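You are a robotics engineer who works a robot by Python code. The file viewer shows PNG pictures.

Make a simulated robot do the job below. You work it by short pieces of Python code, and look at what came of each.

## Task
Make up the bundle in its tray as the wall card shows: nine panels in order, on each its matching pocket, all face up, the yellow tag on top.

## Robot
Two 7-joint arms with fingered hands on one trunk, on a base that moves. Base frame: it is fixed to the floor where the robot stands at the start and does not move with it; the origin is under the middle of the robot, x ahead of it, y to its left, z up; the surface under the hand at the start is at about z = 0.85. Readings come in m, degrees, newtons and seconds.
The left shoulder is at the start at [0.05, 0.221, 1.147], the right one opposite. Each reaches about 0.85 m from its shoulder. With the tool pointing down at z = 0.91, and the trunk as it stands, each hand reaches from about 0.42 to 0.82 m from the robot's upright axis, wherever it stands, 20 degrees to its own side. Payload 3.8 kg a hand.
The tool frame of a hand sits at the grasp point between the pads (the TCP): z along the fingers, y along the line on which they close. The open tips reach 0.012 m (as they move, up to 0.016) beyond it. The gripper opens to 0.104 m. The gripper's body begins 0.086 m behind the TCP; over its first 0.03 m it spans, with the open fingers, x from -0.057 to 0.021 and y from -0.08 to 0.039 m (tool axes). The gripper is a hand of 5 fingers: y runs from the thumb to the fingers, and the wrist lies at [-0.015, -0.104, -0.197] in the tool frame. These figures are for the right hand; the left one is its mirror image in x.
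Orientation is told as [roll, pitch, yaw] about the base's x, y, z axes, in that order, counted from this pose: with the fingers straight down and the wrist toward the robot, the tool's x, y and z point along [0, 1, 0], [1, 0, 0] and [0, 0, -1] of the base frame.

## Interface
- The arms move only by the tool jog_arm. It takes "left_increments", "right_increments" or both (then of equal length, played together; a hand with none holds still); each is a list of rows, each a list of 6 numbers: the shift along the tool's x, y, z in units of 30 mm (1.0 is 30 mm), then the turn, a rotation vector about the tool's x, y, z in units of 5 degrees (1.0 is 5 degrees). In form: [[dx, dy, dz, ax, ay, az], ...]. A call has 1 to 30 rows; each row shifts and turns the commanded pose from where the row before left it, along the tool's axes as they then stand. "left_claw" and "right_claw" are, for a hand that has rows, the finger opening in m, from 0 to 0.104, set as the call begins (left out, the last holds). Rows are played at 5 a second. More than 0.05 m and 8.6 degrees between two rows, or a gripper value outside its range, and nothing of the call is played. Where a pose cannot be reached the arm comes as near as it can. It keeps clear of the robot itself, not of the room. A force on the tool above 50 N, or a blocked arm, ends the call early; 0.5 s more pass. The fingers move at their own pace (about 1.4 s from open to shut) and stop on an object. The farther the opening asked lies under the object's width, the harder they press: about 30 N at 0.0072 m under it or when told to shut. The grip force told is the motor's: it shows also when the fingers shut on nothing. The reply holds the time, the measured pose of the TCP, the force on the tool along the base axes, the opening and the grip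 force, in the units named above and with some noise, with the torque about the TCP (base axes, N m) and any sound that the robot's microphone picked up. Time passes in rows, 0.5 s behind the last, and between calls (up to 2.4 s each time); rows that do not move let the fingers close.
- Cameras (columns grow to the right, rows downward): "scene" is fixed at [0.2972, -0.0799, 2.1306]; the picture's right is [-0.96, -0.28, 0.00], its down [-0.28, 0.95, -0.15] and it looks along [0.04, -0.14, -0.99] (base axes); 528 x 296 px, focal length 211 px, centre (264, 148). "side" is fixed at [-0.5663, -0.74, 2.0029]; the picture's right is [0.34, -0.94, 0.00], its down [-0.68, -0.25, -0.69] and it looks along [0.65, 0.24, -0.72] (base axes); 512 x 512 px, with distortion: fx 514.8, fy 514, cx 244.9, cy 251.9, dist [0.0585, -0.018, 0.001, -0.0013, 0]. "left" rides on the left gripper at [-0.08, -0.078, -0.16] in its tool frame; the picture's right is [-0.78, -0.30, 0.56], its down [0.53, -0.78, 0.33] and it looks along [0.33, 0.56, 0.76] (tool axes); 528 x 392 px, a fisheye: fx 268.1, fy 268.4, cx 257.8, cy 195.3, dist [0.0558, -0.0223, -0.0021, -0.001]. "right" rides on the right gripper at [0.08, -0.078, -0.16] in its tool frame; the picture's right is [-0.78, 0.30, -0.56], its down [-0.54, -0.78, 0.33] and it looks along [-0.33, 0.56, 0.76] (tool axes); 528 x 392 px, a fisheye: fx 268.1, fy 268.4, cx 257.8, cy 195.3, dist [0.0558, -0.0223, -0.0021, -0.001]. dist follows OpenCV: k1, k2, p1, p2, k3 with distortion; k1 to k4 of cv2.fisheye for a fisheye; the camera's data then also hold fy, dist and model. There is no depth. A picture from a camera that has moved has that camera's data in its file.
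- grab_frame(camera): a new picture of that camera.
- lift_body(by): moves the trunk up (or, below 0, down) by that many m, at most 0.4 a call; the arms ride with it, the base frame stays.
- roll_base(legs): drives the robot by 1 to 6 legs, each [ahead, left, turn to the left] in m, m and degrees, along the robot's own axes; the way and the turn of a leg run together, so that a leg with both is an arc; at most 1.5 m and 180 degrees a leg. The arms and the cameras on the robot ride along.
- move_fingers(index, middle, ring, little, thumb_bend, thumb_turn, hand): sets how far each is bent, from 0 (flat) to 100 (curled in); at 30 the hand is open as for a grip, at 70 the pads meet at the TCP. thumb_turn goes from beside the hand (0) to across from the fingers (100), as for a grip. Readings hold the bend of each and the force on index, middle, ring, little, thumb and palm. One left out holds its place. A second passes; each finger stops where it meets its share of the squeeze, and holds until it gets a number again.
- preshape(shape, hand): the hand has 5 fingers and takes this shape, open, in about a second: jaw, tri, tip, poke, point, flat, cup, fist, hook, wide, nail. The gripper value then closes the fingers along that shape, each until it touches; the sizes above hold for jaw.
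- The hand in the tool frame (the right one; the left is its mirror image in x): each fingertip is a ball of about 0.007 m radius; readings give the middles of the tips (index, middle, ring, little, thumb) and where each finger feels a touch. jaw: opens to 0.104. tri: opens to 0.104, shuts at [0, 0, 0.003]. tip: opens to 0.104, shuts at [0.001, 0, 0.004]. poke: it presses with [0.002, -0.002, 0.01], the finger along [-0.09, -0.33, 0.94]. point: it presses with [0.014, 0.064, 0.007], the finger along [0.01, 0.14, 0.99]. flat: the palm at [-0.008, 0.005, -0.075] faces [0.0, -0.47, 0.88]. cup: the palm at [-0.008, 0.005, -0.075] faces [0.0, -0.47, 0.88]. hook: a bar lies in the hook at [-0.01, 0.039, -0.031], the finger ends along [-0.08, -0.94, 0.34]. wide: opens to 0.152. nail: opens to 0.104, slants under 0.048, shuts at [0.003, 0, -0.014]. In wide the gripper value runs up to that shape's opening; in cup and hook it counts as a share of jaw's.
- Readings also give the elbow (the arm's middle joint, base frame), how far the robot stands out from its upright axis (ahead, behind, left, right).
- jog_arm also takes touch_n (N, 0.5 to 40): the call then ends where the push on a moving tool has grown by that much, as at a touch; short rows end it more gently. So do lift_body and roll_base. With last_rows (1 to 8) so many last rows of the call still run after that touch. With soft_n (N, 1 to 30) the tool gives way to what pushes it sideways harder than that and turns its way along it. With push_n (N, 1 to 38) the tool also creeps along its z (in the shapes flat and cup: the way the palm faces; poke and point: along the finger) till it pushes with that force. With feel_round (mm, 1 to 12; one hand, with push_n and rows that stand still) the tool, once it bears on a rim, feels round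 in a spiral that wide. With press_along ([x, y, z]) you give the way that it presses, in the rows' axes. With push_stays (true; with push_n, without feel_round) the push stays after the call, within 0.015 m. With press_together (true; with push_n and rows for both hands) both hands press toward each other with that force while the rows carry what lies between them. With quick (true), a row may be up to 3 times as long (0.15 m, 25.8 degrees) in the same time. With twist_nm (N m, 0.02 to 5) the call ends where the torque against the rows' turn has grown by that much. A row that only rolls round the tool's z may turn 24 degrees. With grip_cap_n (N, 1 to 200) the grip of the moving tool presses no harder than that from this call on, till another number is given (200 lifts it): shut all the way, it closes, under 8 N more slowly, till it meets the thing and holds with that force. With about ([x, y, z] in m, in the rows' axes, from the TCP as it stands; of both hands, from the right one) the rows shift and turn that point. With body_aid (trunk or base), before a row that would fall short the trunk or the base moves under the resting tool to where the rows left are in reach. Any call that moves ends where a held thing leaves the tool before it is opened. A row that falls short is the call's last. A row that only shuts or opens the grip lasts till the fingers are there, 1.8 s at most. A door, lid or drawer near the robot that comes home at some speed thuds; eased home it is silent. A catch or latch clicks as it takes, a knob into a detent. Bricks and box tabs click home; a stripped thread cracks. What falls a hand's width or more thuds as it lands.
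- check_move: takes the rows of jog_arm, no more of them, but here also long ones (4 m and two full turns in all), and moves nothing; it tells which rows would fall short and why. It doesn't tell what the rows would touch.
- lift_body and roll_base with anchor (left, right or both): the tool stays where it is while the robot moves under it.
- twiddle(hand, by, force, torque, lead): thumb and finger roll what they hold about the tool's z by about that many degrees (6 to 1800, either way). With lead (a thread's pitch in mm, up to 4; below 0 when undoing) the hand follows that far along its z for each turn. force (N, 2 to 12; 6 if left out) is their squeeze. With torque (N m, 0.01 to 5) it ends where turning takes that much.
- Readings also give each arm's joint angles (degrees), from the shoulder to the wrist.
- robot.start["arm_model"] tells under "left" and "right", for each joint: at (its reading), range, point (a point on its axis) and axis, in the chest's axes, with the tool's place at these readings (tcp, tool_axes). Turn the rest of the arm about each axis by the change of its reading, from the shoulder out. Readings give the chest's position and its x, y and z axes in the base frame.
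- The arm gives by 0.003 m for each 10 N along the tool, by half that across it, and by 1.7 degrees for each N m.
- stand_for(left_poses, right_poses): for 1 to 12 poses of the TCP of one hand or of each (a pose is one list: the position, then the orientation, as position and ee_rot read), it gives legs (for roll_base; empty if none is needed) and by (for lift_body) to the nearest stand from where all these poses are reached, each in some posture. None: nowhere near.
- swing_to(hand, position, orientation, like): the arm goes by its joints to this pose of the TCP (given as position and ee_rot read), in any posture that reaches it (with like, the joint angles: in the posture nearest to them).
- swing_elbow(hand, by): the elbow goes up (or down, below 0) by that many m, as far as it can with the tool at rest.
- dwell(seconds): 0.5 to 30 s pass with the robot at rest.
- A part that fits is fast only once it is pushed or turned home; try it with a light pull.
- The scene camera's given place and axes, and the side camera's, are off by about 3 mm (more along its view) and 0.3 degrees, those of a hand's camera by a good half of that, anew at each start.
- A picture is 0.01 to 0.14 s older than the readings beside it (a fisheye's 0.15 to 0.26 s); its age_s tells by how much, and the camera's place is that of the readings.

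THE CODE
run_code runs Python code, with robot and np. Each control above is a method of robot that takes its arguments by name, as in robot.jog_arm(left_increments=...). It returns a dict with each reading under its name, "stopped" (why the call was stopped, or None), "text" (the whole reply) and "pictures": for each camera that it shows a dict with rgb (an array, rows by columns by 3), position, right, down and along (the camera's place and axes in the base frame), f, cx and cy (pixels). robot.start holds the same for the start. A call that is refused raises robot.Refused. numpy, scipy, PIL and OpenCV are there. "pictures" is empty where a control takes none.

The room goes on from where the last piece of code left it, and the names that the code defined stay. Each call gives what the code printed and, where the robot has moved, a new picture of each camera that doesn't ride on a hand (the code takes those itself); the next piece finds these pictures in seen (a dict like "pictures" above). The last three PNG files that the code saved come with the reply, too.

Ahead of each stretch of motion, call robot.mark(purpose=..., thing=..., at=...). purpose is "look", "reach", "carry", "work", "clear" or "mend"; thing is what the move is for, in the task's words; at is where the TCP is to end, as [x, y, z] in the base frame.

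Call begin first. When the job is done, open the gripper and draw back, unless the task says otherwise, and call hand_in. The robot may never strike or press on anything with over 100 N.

Request:
begin()

```text
The code runs in /workdir/runs/start0.
t: 0.0
left_position: [0.5159, 0.34, 1.0699]
left_ee_rot: [0.0, 0.0, -0.1]
left_contact_force: [-0.1, -0.1, 0.0]
left_wrist_torque: [0.01, 0.02, -0.02]
left_gripper_width: 0.1036
left_grasp_force: 0.2
left_shape: jaw
left_bend: [30.0, 30.0, 30.0, 30.0, 30.0, 97.0]
left_finger forces: [0.1, 0.0, 0.0, 0.0, 0.1, 0.1]
left_fingertips: [[-0.0053, 0.0573, 0.0027], [0.0112, 0.0588, 0.0039], [0.0277, 0.0594, 0.0002], [0.043, 0.0567, -0.0189], [0.0004, -0.0587, 0.0017]]
left_joint angles: [60.0, 66.8, -23.7, 110.4, 66.5, -91.0, 28.0]
left_elbow: [0.1671, 0.4843, 1.0894]
right_position: [0.3915, -0.4815, 1.1335]
right_ee_rot: [0.0, 0.0, 0.0]
right_contact_force: [0.1, -0.1, -0.1]
right_wrist_torque: [-0.02, 0.0, -0.05]
right_gripper_width: 0.1036
right_grasp_force: 0.0
right_shape: jaw
right_bend: [30.0, 30.0, 30.0, 30.0, 30.0, 97.0]
right_finger forces: [0.0, 0.0, 0.0, 0.0, 0.0, 0.0]
right_fingertips: [[0.0067, 0.0578, 0.0033], [-0.0112, 0.0588, 0.0037], [-0.0275, 0.0593, 0.0], [-0.0431, 0.0568, -0.0193], [0.0002, -0.0592, 0.0017]]
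right_joint angles: [18.3, 69.8, 40.4, 109.4, 76.5, -106.9, 6.1]
right_elbow: [0.0876, -0.5026, 1.071]
trunk travel left (down, up): [-0.225, 0.231]
robot x, y, heading: [-0.0014, 0.0017, -0.1]
stands out: [0.592, 0.316, 0.561, 0.564]
chest position: [0.0116, -0.0005, 1.152]
chest axes: [[0.99, 0.0, -0.141], [0.0, 1.0, 0.0], [0.141, 0.0, 0.99]]
at 0 s; pictures: scene, side
```

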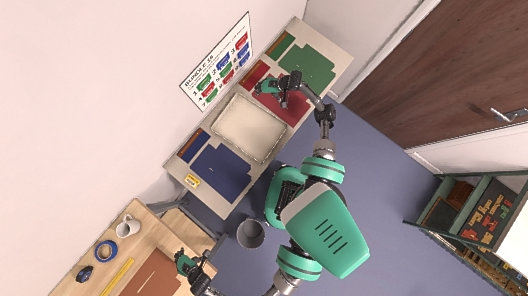

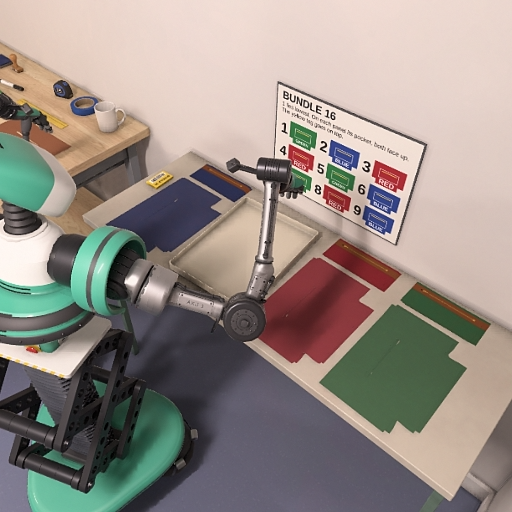

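```python
from PIL import Image
import cv2, json
print(robot.start.keys())
print(robot.start['text'])
for k,v in robot.start['pictures'].items():
    print(k,{a:b for a,b in v.items() if a!='rgb'})
def save(name,img,scale=1,box=None):
    im=Image.fromarray(np.asarray(img).astype(np.uint8))
    if box: im=im.crop(box)
    if scale!=1: im=im.resize((int(im.width*scale),int(im.height*scale)),Image.LANCZOS)
    im.save(name)
P=robot.start['pictures']
save('a.png',P['scene']['rgb'],4,(130,0,380,250))
save('b.png',P['side']['rgb'],2.5)
save('c.png',P['side']['rgb'],6,(260,70,440,260))
print(robot.start['arm_model'])
```

```text
dict_keys(['stopped', 'text', 't', 'left_position', 'left_ee_rot', 'left_contact_force', 'left_wrist_torque', 'left_gripper_width', 'left_grasp_force', 'left_shape', 'left_bend', 'left_finger forces', 'left_fingertips', 'left_joint angles', 'left_elbow', 'right_position', 'right_ee_rot', 'right_contact_force', 'right_wrist_torque', 'right_gripper_width', 'right_grasp_force', 'right_shape', 'right_bend', 'right_finger forces', 'right_fingertips', 'right_joint angles', 'right_elbow', 'trunk travel left (down, up)', 'robot x, y, heading', 'stands out', 'chest position', 'chest axes', 'pictures', 'arm_model'])
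t: 0.0
left_position: [0.5159, 0.34, 1.0699]
left_ee_rot: [0.0, 0.0, -0.1]
left_contact_force: [-0.1, -0.1, 0.0]
left_wrist_torque: [0.01, 0.02, -0.02]
left_gripper_width: 0.1036
left_grasp_force: 0.2
left_shape: jaw
left_bend: [30.0, 30.0, 30.0, 30.0, 30.0, 97.0]
left_finger forces: [0.1, 0.0, 0.0, 0.0, 0.1, 0.1]
left_fingertips: [[-0.0053, 0.0573, 0.0027], [0.0112, 0.0588, 0.0039], [0.0277, 0.0594, 0.0002], [0.043, 0.0567, -0.0189], [0.0004, -0.0587, 0.0017]]
left_joint angles: [60.0, 66.8, -23.7, 110.4, 66.5, -91.0, 28.0]
left_elbow: [0.1671, 0.4843, 1.0894]
right_position: [0.3915, -0.4815, 1.1335]
right_ee_rot: [0.0, 0.0, 0.0]
right_contact_force: [0.1, -0.1, -0.1]
right_wrist_torque: [-0.02, 0.0, -0.05]
right_gripper_width: 0.1036
right_grasp_force: 0.0
right_shape: jaw
right_bend: [30.0, 30.0, 30.0, 30.0, 30.0, 97.0]
right_finger forces: [0.0, 0.0, 0.0, 0.0, 0.0, 0.0]
right_fingertips: [[0.0067, 0.0578, 0.0033], [-0.0112, 0.0588, 0.0037], [-0.0275, 0.0593, 0.0], [-0.0431, 0.0568, -0.0193], [0.0002, -0.0592, 0.0017]]
right_joint angles: [18.3, 69.8, 40.4, 109.4, 76.5, -106.9, 6.1]
right_elbow: [0.0876, -0.5026, 1.071]
trunk travel left (down, up): [-0.225, 0.231]
robot x, y, heading: [-0.0014, 0.0017, -0.1]
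stands out: [0.592, 0.316, 0.561, 0.564]
chest position: [0.0116, -0.0005, 1.152]
chest axes: [[0.99, 0.0, -0.141], [0.0, 1.0, 0.0], [0.141, 0.0, 0.99]]
scene {'position': array([ 0.2972, -0.0799,  2.1306]), 'right': array([-0.9596, -0.2815,  0.    ]), 'down': array([-0.2784,  0.9488, -0.1493]), 'along': array([ 0.042 , -0.1432, -0.9888]), 'f': 210.7, 'cx': 264.0, 'cy': 148.0, 'age_s': 0.093}
right {'position': array([ 0.3144, -0.4023,  1.2946]), 'right': array([ 0.2967, -0.7766,  0.5559]), 'down': array([-0.7764, -0.535 , -0.333 ]), 'along': array([ 0.556 , -0.3328, -0.7617]), 'f': 268.1, 'cx': 257.8, 'cy': 195.3, 'fy': 268.4, 'dist': array([ 0.0558, -0.0223, -0.0021, -0.001 ]), 'model': 'fisheye', 'age_s': 0.157}
left {'position': array([0.4389, 0.26  , 1.233 ]), 'right': array([-0.2956, -0.7767, -0.5561]), 'down': array([-0.7759,  0.5349, -0.3346]), 'along': array([ 0.5573,  0.3325, -0.7608]), 'f': 268.1, 'cx': 257.8, 'cy': 195.3, 'fy': 268.4, 'dist': array([ 0.0558, -0.0223, -0.0021, -0.001 ]), 'model': 'fisheye', 'age_s': 0.199}
side {'position': array([-0.5663, -0.74  ,  2.0029]), 'right': array([ 0.3415, -0.9399,  0.    ]), 'down': array([-0.6775, -0.2462, -0.6931]), 'along': array([ 0.6514,  0.2367, -0.7208]), 'f': 514.8, 'cx': 244.9, 'cy': 251.9, 'fy': 514.0, 'dist': array([ 0.0585, -0.018 ,  0.001 , -0.0013,  0.    ]), 'model': 'radial', 'age_s': 0.092}
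{'left': {'at': [59.99, 66.84, -23.73, 110.41, 66.48, -91.02, 27.98], 'range': [[-66.0, 170.0], [-23.0, 147.0], [-147.0, 147.0], [2.0, 144.0], [-164.0, 164.0], [-115.0, 115.0], [-172.0, 172.0]], 'point': [[0.0397, 0.1521, 0.0002], [0.0397, 0.2211, 0.0002], [0.0696, 0.3017, -0.017], [0.1622, 0.4849, -0.0392], [0.2438, 0.4596, 0.0286], [0.3799, 0.355, 0.1709], [0.4189, 0.355, 0.1321]], 'axis': [[0.0, -1.0, 0.0], [0.5, 0.0, 0.866], [-0.3406, -0.9194, 0.1967], [0.5277, -0.3601, -0.7693], [-0.6105, 0.469, -0.6383], [-0.331, -0.8832, -0.3323], [-0.7085, 0.0, 0.7057]], 'slides': [False, False, False, False, False, False, False], 'tcp': [0.5112, 0.34, -0.0096], 'tool_axes': [[0.0, 1.0, -0.0001], [0.99, 0.0, 0.1412], [0.1412, -0.0001, -0.99]]}, 'right': {'at': [18.28, 69.83, 40.44, 109.44, 76.51, -106.92, 6.09], 'range': [[-66.0, 170.0], [-23.0, 147.0], [-147.0, 147.0], [2.0, 144.0], [-164.0, 164.0], [-115.0, 115.0], [-172.0, 172.0]], 'point': [[0.0397, -0.1521, 0.0002], [0.0397, -0.2211, 0.0002], [0.0492, -0.3033, -0.0284], [0.0871, -0.5018, -0.0712], [0.1441, -0.5195, 0.02], [0.2479, -0.4969, 0.2161], [0.2868, -0.4969, 0.1773]], 'axis': [[0.0, -1.0, 0.0], [-0.9495, 0.0, -0.3138], [0.1082, -0.9387, -0.3274], [-0.8401, -0.2624, 0.4747], [0.4652, 0.1015, 0.8794], [0.0752, -0.9943, 0.075], [0.7084, 0.0004, -0.7058]], 'slides': [False, False, False, False, False, False, False], 'tcp': [0.3791, -0.4818, 0.0356], 'tool_axes': [[-0.0004, 1.0, 0.0002], [0.99, 0.0003, 0.141], [0.141, 0.0002, -0.99]]}}
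at 0 s; pictures: a.png, b.png, c.png
```

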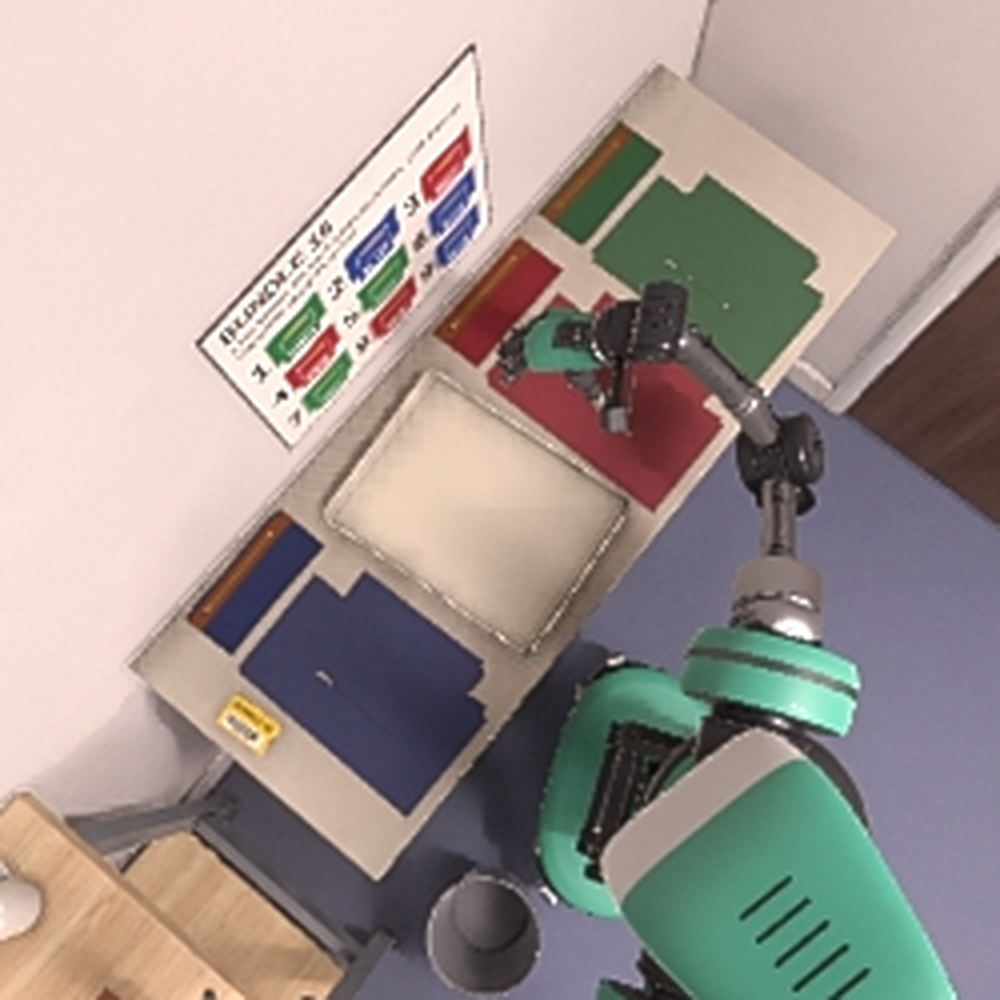

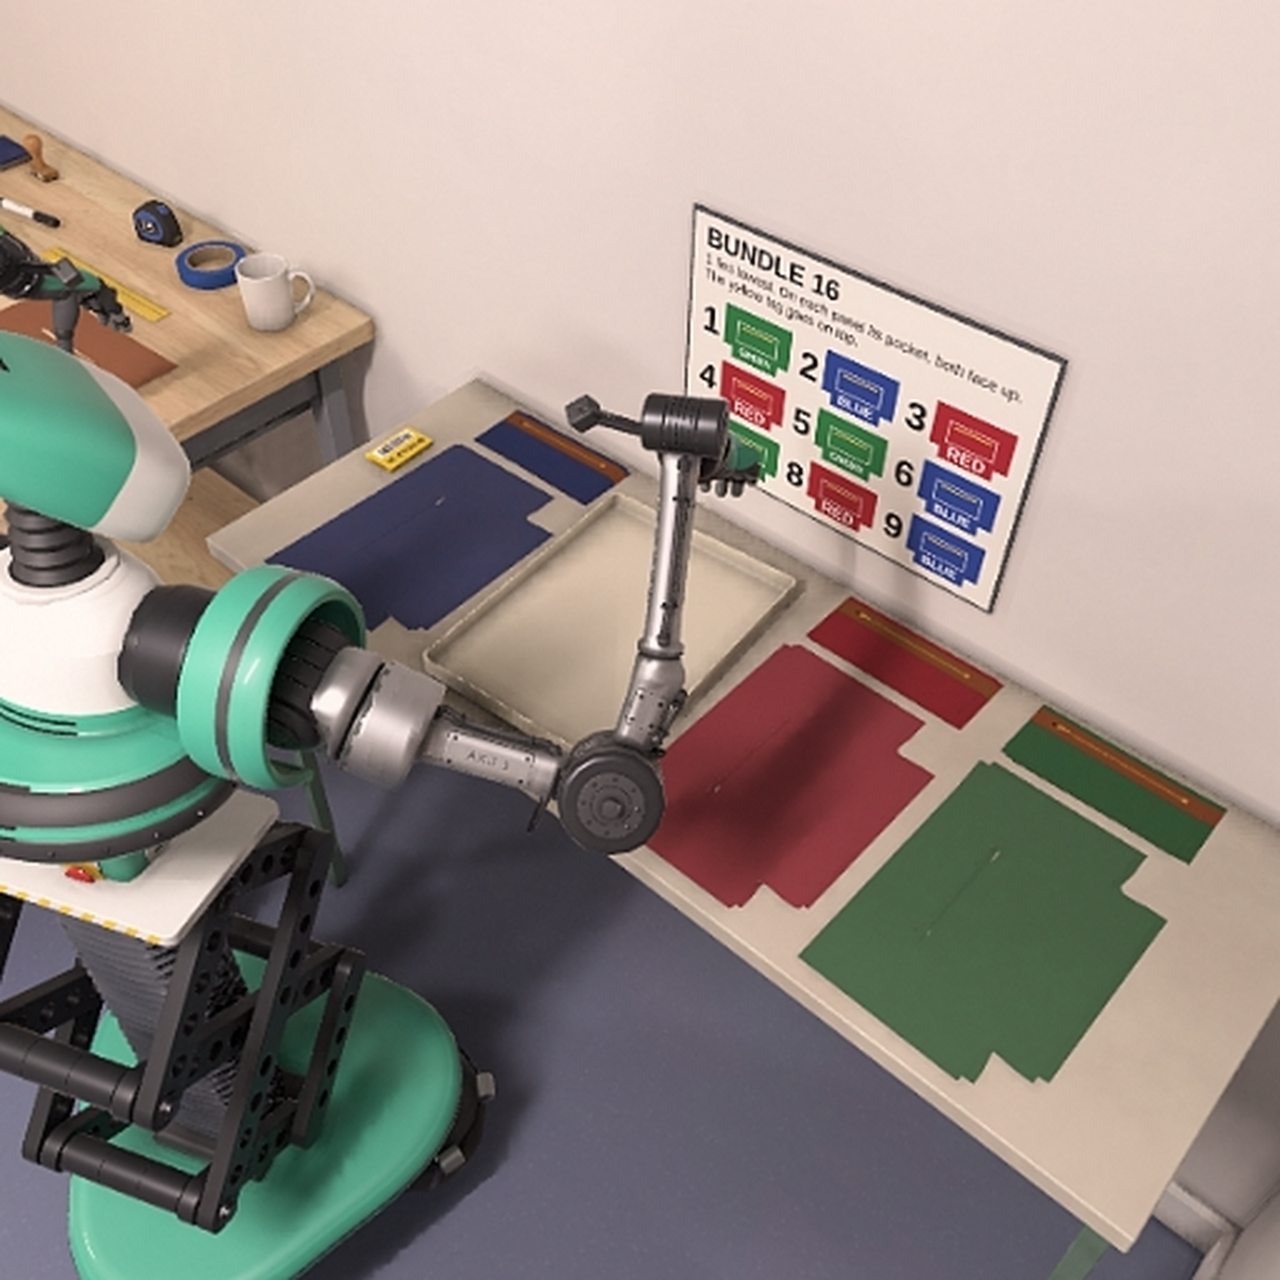

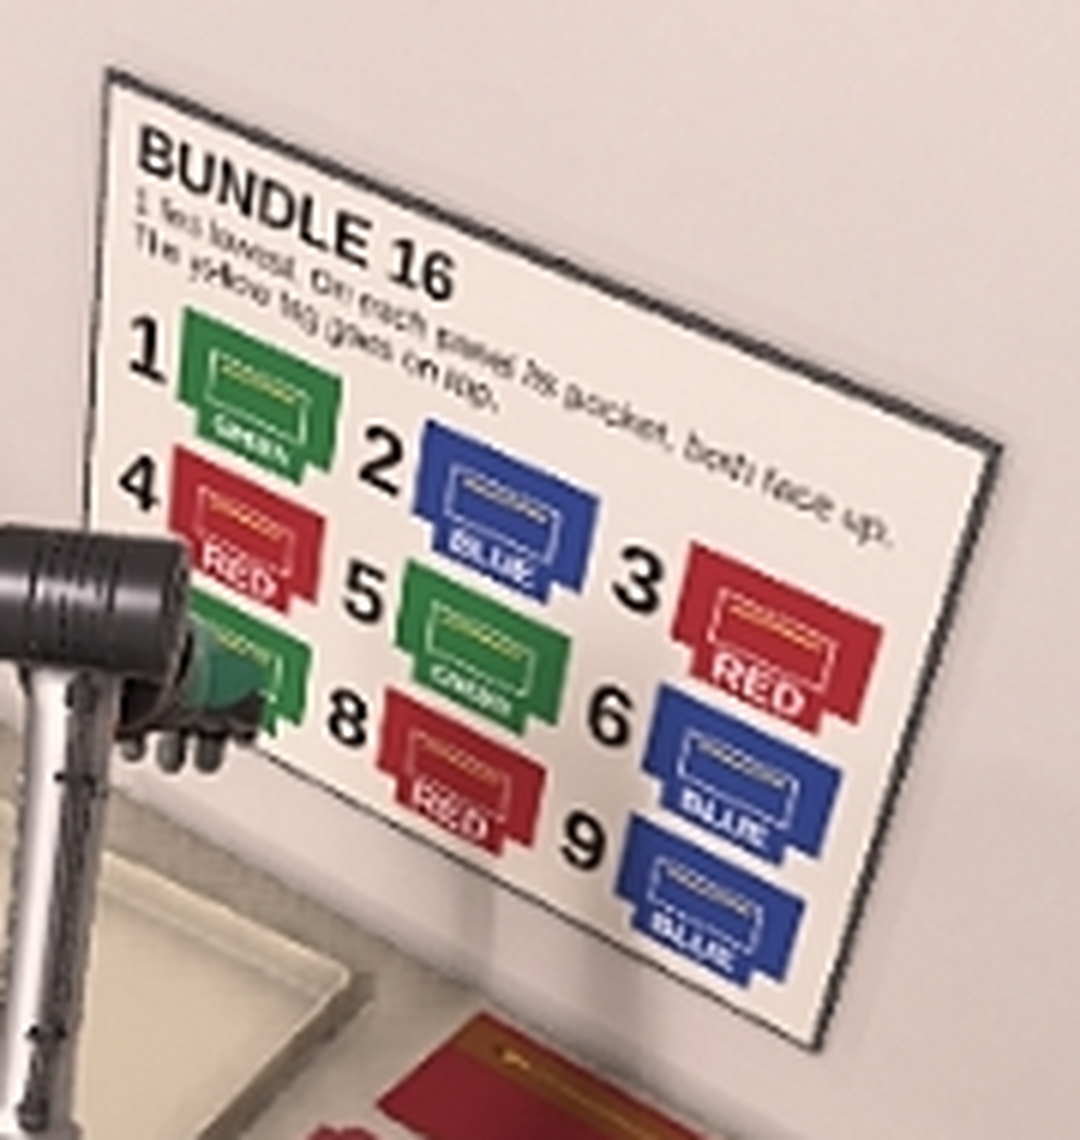

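```python
def grab(c):
    r=robot.grab_frame(camera=c)
    return r['pictures'][c]
def proj(cam,X):
    X=np.asarray(X,float); d=X-cam['position']
    R=np.array([cam['right'],cam['down'],cam['along']],float)
    u_,_,vt=np.linalg.svd(R); R=u_@vt
    c=d@R.T
    x=c[...,0];y=c[...,1];z=c[...,2]
    f=cam['f'];fy=cam.get('fy',f);m=cam.get('model')
    if m=='fisheye':
        r=np.hypot(x,y);th=np.arctan2(r,z);k=cam['dist']
        td=th*(1+k[0]*th**2+k[1]*th**4+k[2]*th**6+k[3]*th**8)
        s=td/np.maximum(r,1e-9);a=x*s;b=y*s
        a=np.where(th<1.4,a,1e3)
    else:
        a=x/z;b=y/z
        if m=='radial':
            k1,k2,p1,p2,k3=cam['dist'];r2=a*a+b*b;g=1+k1*r2+k2*r2**2+k3*r2**3
            a,b=a*g+2*p1*a*b+p2*(r2+2*a*a),b*g+p1*(r2+2*b*b)+2*p2*a*b
    return np.stack([cam['cx']+f*a,cam['cy']+fy*b],-1)
def ray(cam,uv):
    f=cam['f'];fy=cam.get('fy',f);m=cam.get('model')
    K=np.array([[f,0,cam['cx']],[0,fy,cam['cy']],[0,0,1.]])
    p=np.array(uv,float).reshape(1,1,2)
    if m=='fisheye': q=cv2.fisheye.undistortPoints(p,K,np.array(cam['dist'],float)).ravel()
    elif m=='radial': q=cv2.undistortPoints(p,K,np.array(cam['dist'],float)).ravel()
    else: q=np.array([(uv[0]-cam['cx'])/f,(uv[1]-cam['cy'])/f])
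    d=q[0]*cam['right']+q[1]*cam['down']+cam['along']
    return d/np.linalg.norm(d)
def hit(cam,uv,z):
    d=ray(cam,uv);return cam['position']+d*(z-cam['position'][2])/d[2]
def tri(pairs):
    A=np.zeros((3,3));b=np.zeros(3)
    for cam,uv in pairs:
        d=ray(cam,uv);M=np.eye(3)-np.outer(d,d);A+=M;b+=M@cam['position']
    X=np.linalg.solve(A,b)
    return X,[np.round(proj(c,X)-np.array(uv),1) for c,uv in pairs]
L0=grab('left');R0=grab('right');S0=grab('side');T0=grab('scene')
save('a.png',L0['rgb'],2);save('b.png',R0['rgb'],2)
sc=lambda x,y:(130+x/4-.375,y/4-.375)
sd=lambda x,y:(x/2.5-.3,y/2.5-.3)
for n,a,b in [('table near right',(893,230),(1128,1240)),('table near left',(378,880),(208,540)),('table far left',(130,665),(475,380)),('tray far right',(430,372),(800,582)),('green near left',(740,390),(800,957)),('tag',(249,725),(400,449)),('green pk',(660,152),(1190,862)),('card',(197,342),(695,205))]:
    print(n,tri([(T0,sc(*a)),(S0,sd(*b))]))
```

```text
table near right (array([-0.04165504, -1.01593472,  0.84066805]), [array([0. , 0.1]), array([ 0.2, -0.1])])
table near left (array([0.45780322, 0.20828446, 0.83983062]), [array([-0. , -0.1]), array([-0.3,  0. ])])
table far left (array([0.91333126, 0.0179366 , 0.84474474]), [array([0.3, 0.7]), array([ 1.1, -0.4])])
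tray far right (array([ 0.61569419, -0.55802855,  0.86871253]), [array([-0.2, -0.7]), array([-1.3,  0.6])])
green near left (array([ 0.13142389, -0.68738984,  0.81959247]), [array([-0.1, -0.3]), array([-0.8,  0.3])])
tag (array([0.710608  , 0.04827702, 0.85073319]), [array([0., 0.]), array([ 0.1, -0. ])])
green pk (array([ 0.36686521, -1.04458782,  0.84531716]), [array([-0.1, -0.5]), array([-1. ,  0.5])])
card (array([ 0.75912118, -0.36044299,  1.27651929]), [array([0.2, 0.6]), array([ 0.7, -0.5])])
at 0 s; pictures: a.png, b.png
```

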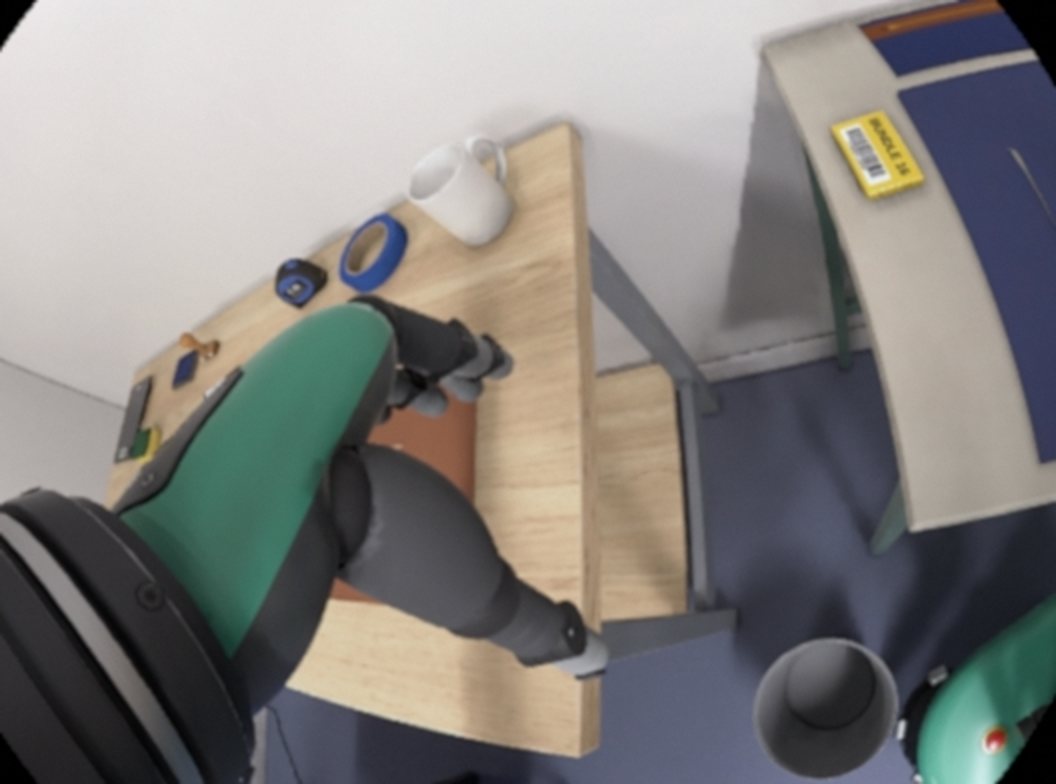

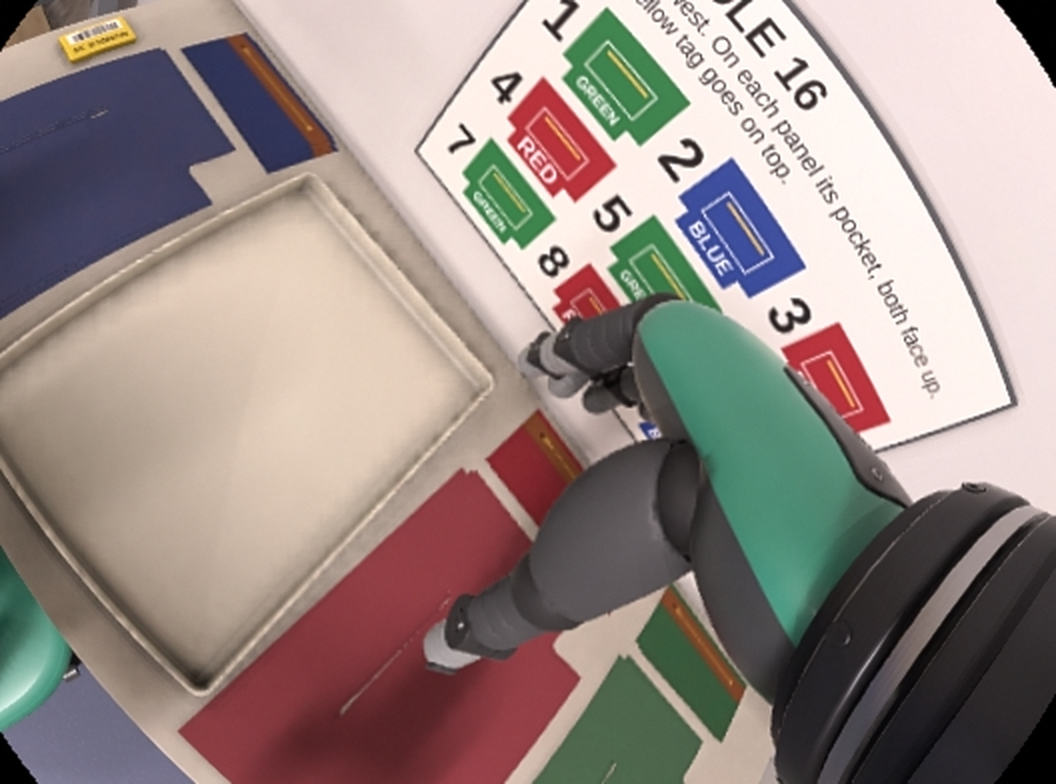

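```python
TH=np.radians(-22.2)
U=np.array([np.cos(TH),np.sin(TH),0]);V=np.array([-np.sin(TH),np.cos(TH),0]);Z=np.array([0,0,1.])
def W(u,v,z): return u*U+v*V+z*Z
def UV(p): p=np.asarray(p,float);return np.array([p@U,p@V,p[2]])
def ortho(cam,u0,u1,v0,v1,z=0.845,res=0.001,grid=0.05):
    us=np.arange(u1,u0,-res);vs=np.arange(v1,v0,-res)
    X=us[:,None,None]*U+vs[None,:,None]*V+z*Z
    m=proj(cam,X).astype(np.float32)
    im=cv2.remap(np.ascontiguousarray(cam['rgb']),m[...,0],m[...,1],cv2.INTER_CUBIC)
    if grid:
        for u in np.arange(np.ceil(u0/grid)*grid,u1,grid):
            y=int(round((u1-u)/res))
            cv2.putText(im,'%.2f'%u,(2,y+4),0,0.4,(0,0,0),1)
            for v in np.arange(np.ceil(v0/grid)*grid,v1,grid):
                x=int(round((v1-v)/res));cv2.drawMarker(im,(x,y),(0,255,255),0,5,1)
        for v in np.arange(np.ceil(v0/grid)*grid,v1,grid):
            x=int(round((v1-v)/res));cv2.putText(im,'%.2f'%v,(x-16,12),0,0.35,(0,0,0),1)
    return im
save('a.png',ortho(S0,0.28,0.92,-1.02,0.44))
save('b.png',ortho(T0,0.28,0.92,-1.02,0.44))
save('c.png',ortho(R0,0.28,0.92,-1.02,0.44))
```

```text
at 0 s; pictures: a.png, b.png, c.png
```

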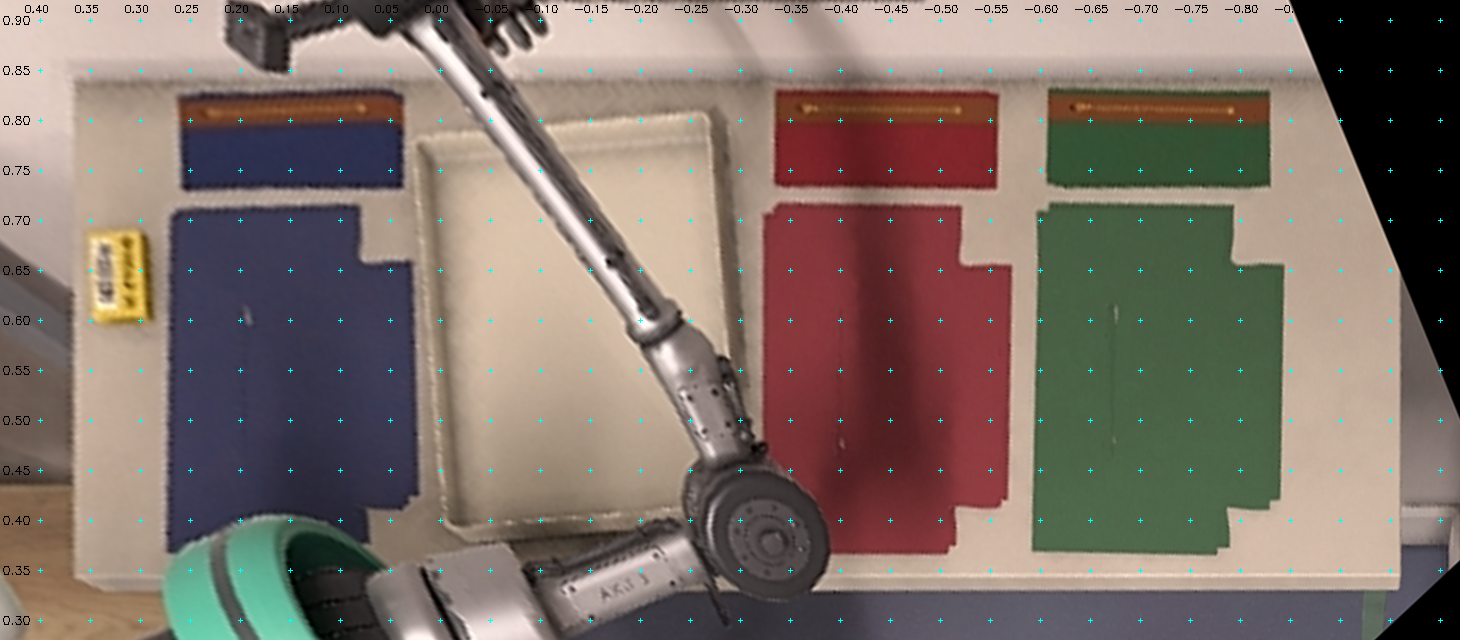

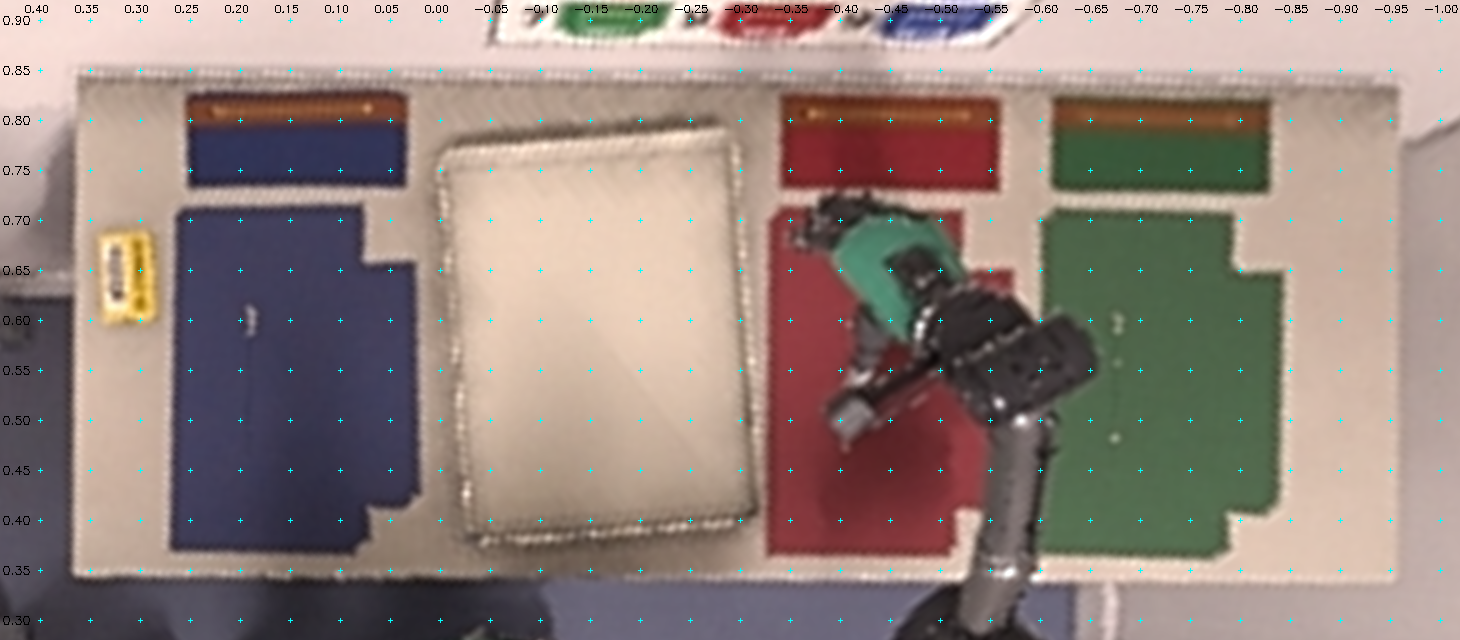

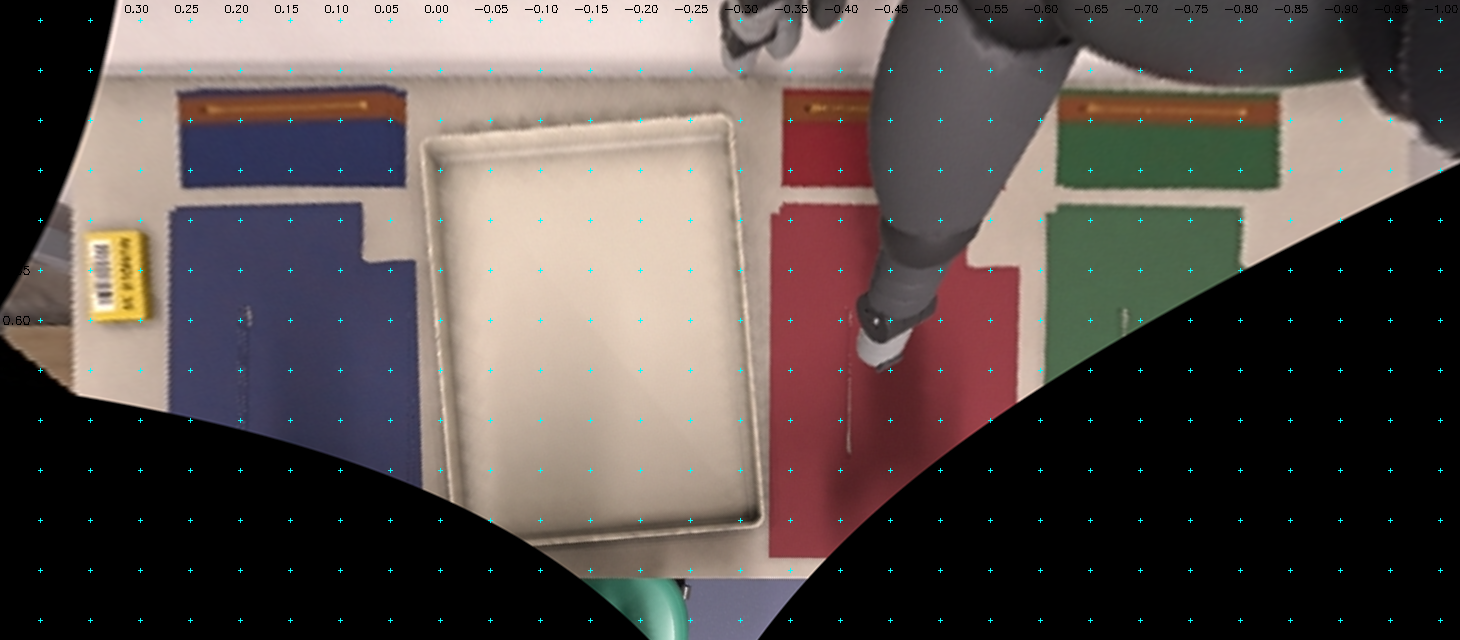

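```python
from scipy.spatial.transform import Rotation as Rot
# card rectified
def wallview(cam,u,v0,v1,z0,z1,res=0.0005):
    zs=np.arange(z1,z0,-res);vs=np.arange(v1,v0,-res)
    X=zs[:,None,None]*Z+vs[None,:,None]*V+u*U
    m=proj(cam,X).astype(np.float32)
    return cv2.remap(np.ascontiguousarray(cam['rgb']),m[...,0],m[...,1],cv2.INTER_CUBIC)
print(UV([0.75912118, -0.36044299,  1.27651929]))
save('a.png',wallview(R0,0.84,-0.52,0.0,0.88,1.3))
save('b.png',ortho(T0,-0.6,1.0,-1.5,0.8,z=0.0,res=0.002,grid=0.1))
save('c.png',ortho(S0,-0.6,1.0,-1.5,0.8,z=0.0,res=0.002,grid=0.1))
AM=robot.start['arm_model']
def fk(h,q):
    m=AM[h];R=np.eye(3);t=np.zeros(3);pts=[];axs=[]
    for i in range(7):
        a=np.array(m['axis'][i]);a=a/np.linalg.norm(a);p=np.array(m['point'][i])
        pts.append(R@p+t);axs.append(R@a)
        Ri=Rot.from_rotvec(a*np.radians(q[i]-m['at'][i])).as_matrix()
        t=R@(p-Ri@p)+t;R=R@Ri
    return R@np.array(m['tcp'])+t,R@np.array(m['tool_axes']).T,np.array(pts),np.array(axs)
for h in ('left','right'):
    p,R,pts,axs=fk(h,AM[h]['at'])
    print(np.linalg.norm(pts[3]-pts[1]),np.linalg.norm(pts[5]-pts[3]),np.linalg.norm(p-pts[5]))
    q=list(AM[h]['at']);q[3]=2
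    p,R,pts,axs=fk(h,q);print(np.linalg.norm(pts[5]-pts[1]))
```

```text
[ 0.83903803 -0.04689662  1.27651929]
0.29351158409848155 0.3292556909151306 0.2237072640751748
0.6208733849002603
0.2934914138437444 0.32927486997947475 0.2236553151615226
0.6208738367605672
at 0 s; pictures: a.png, b.png, c.png
```

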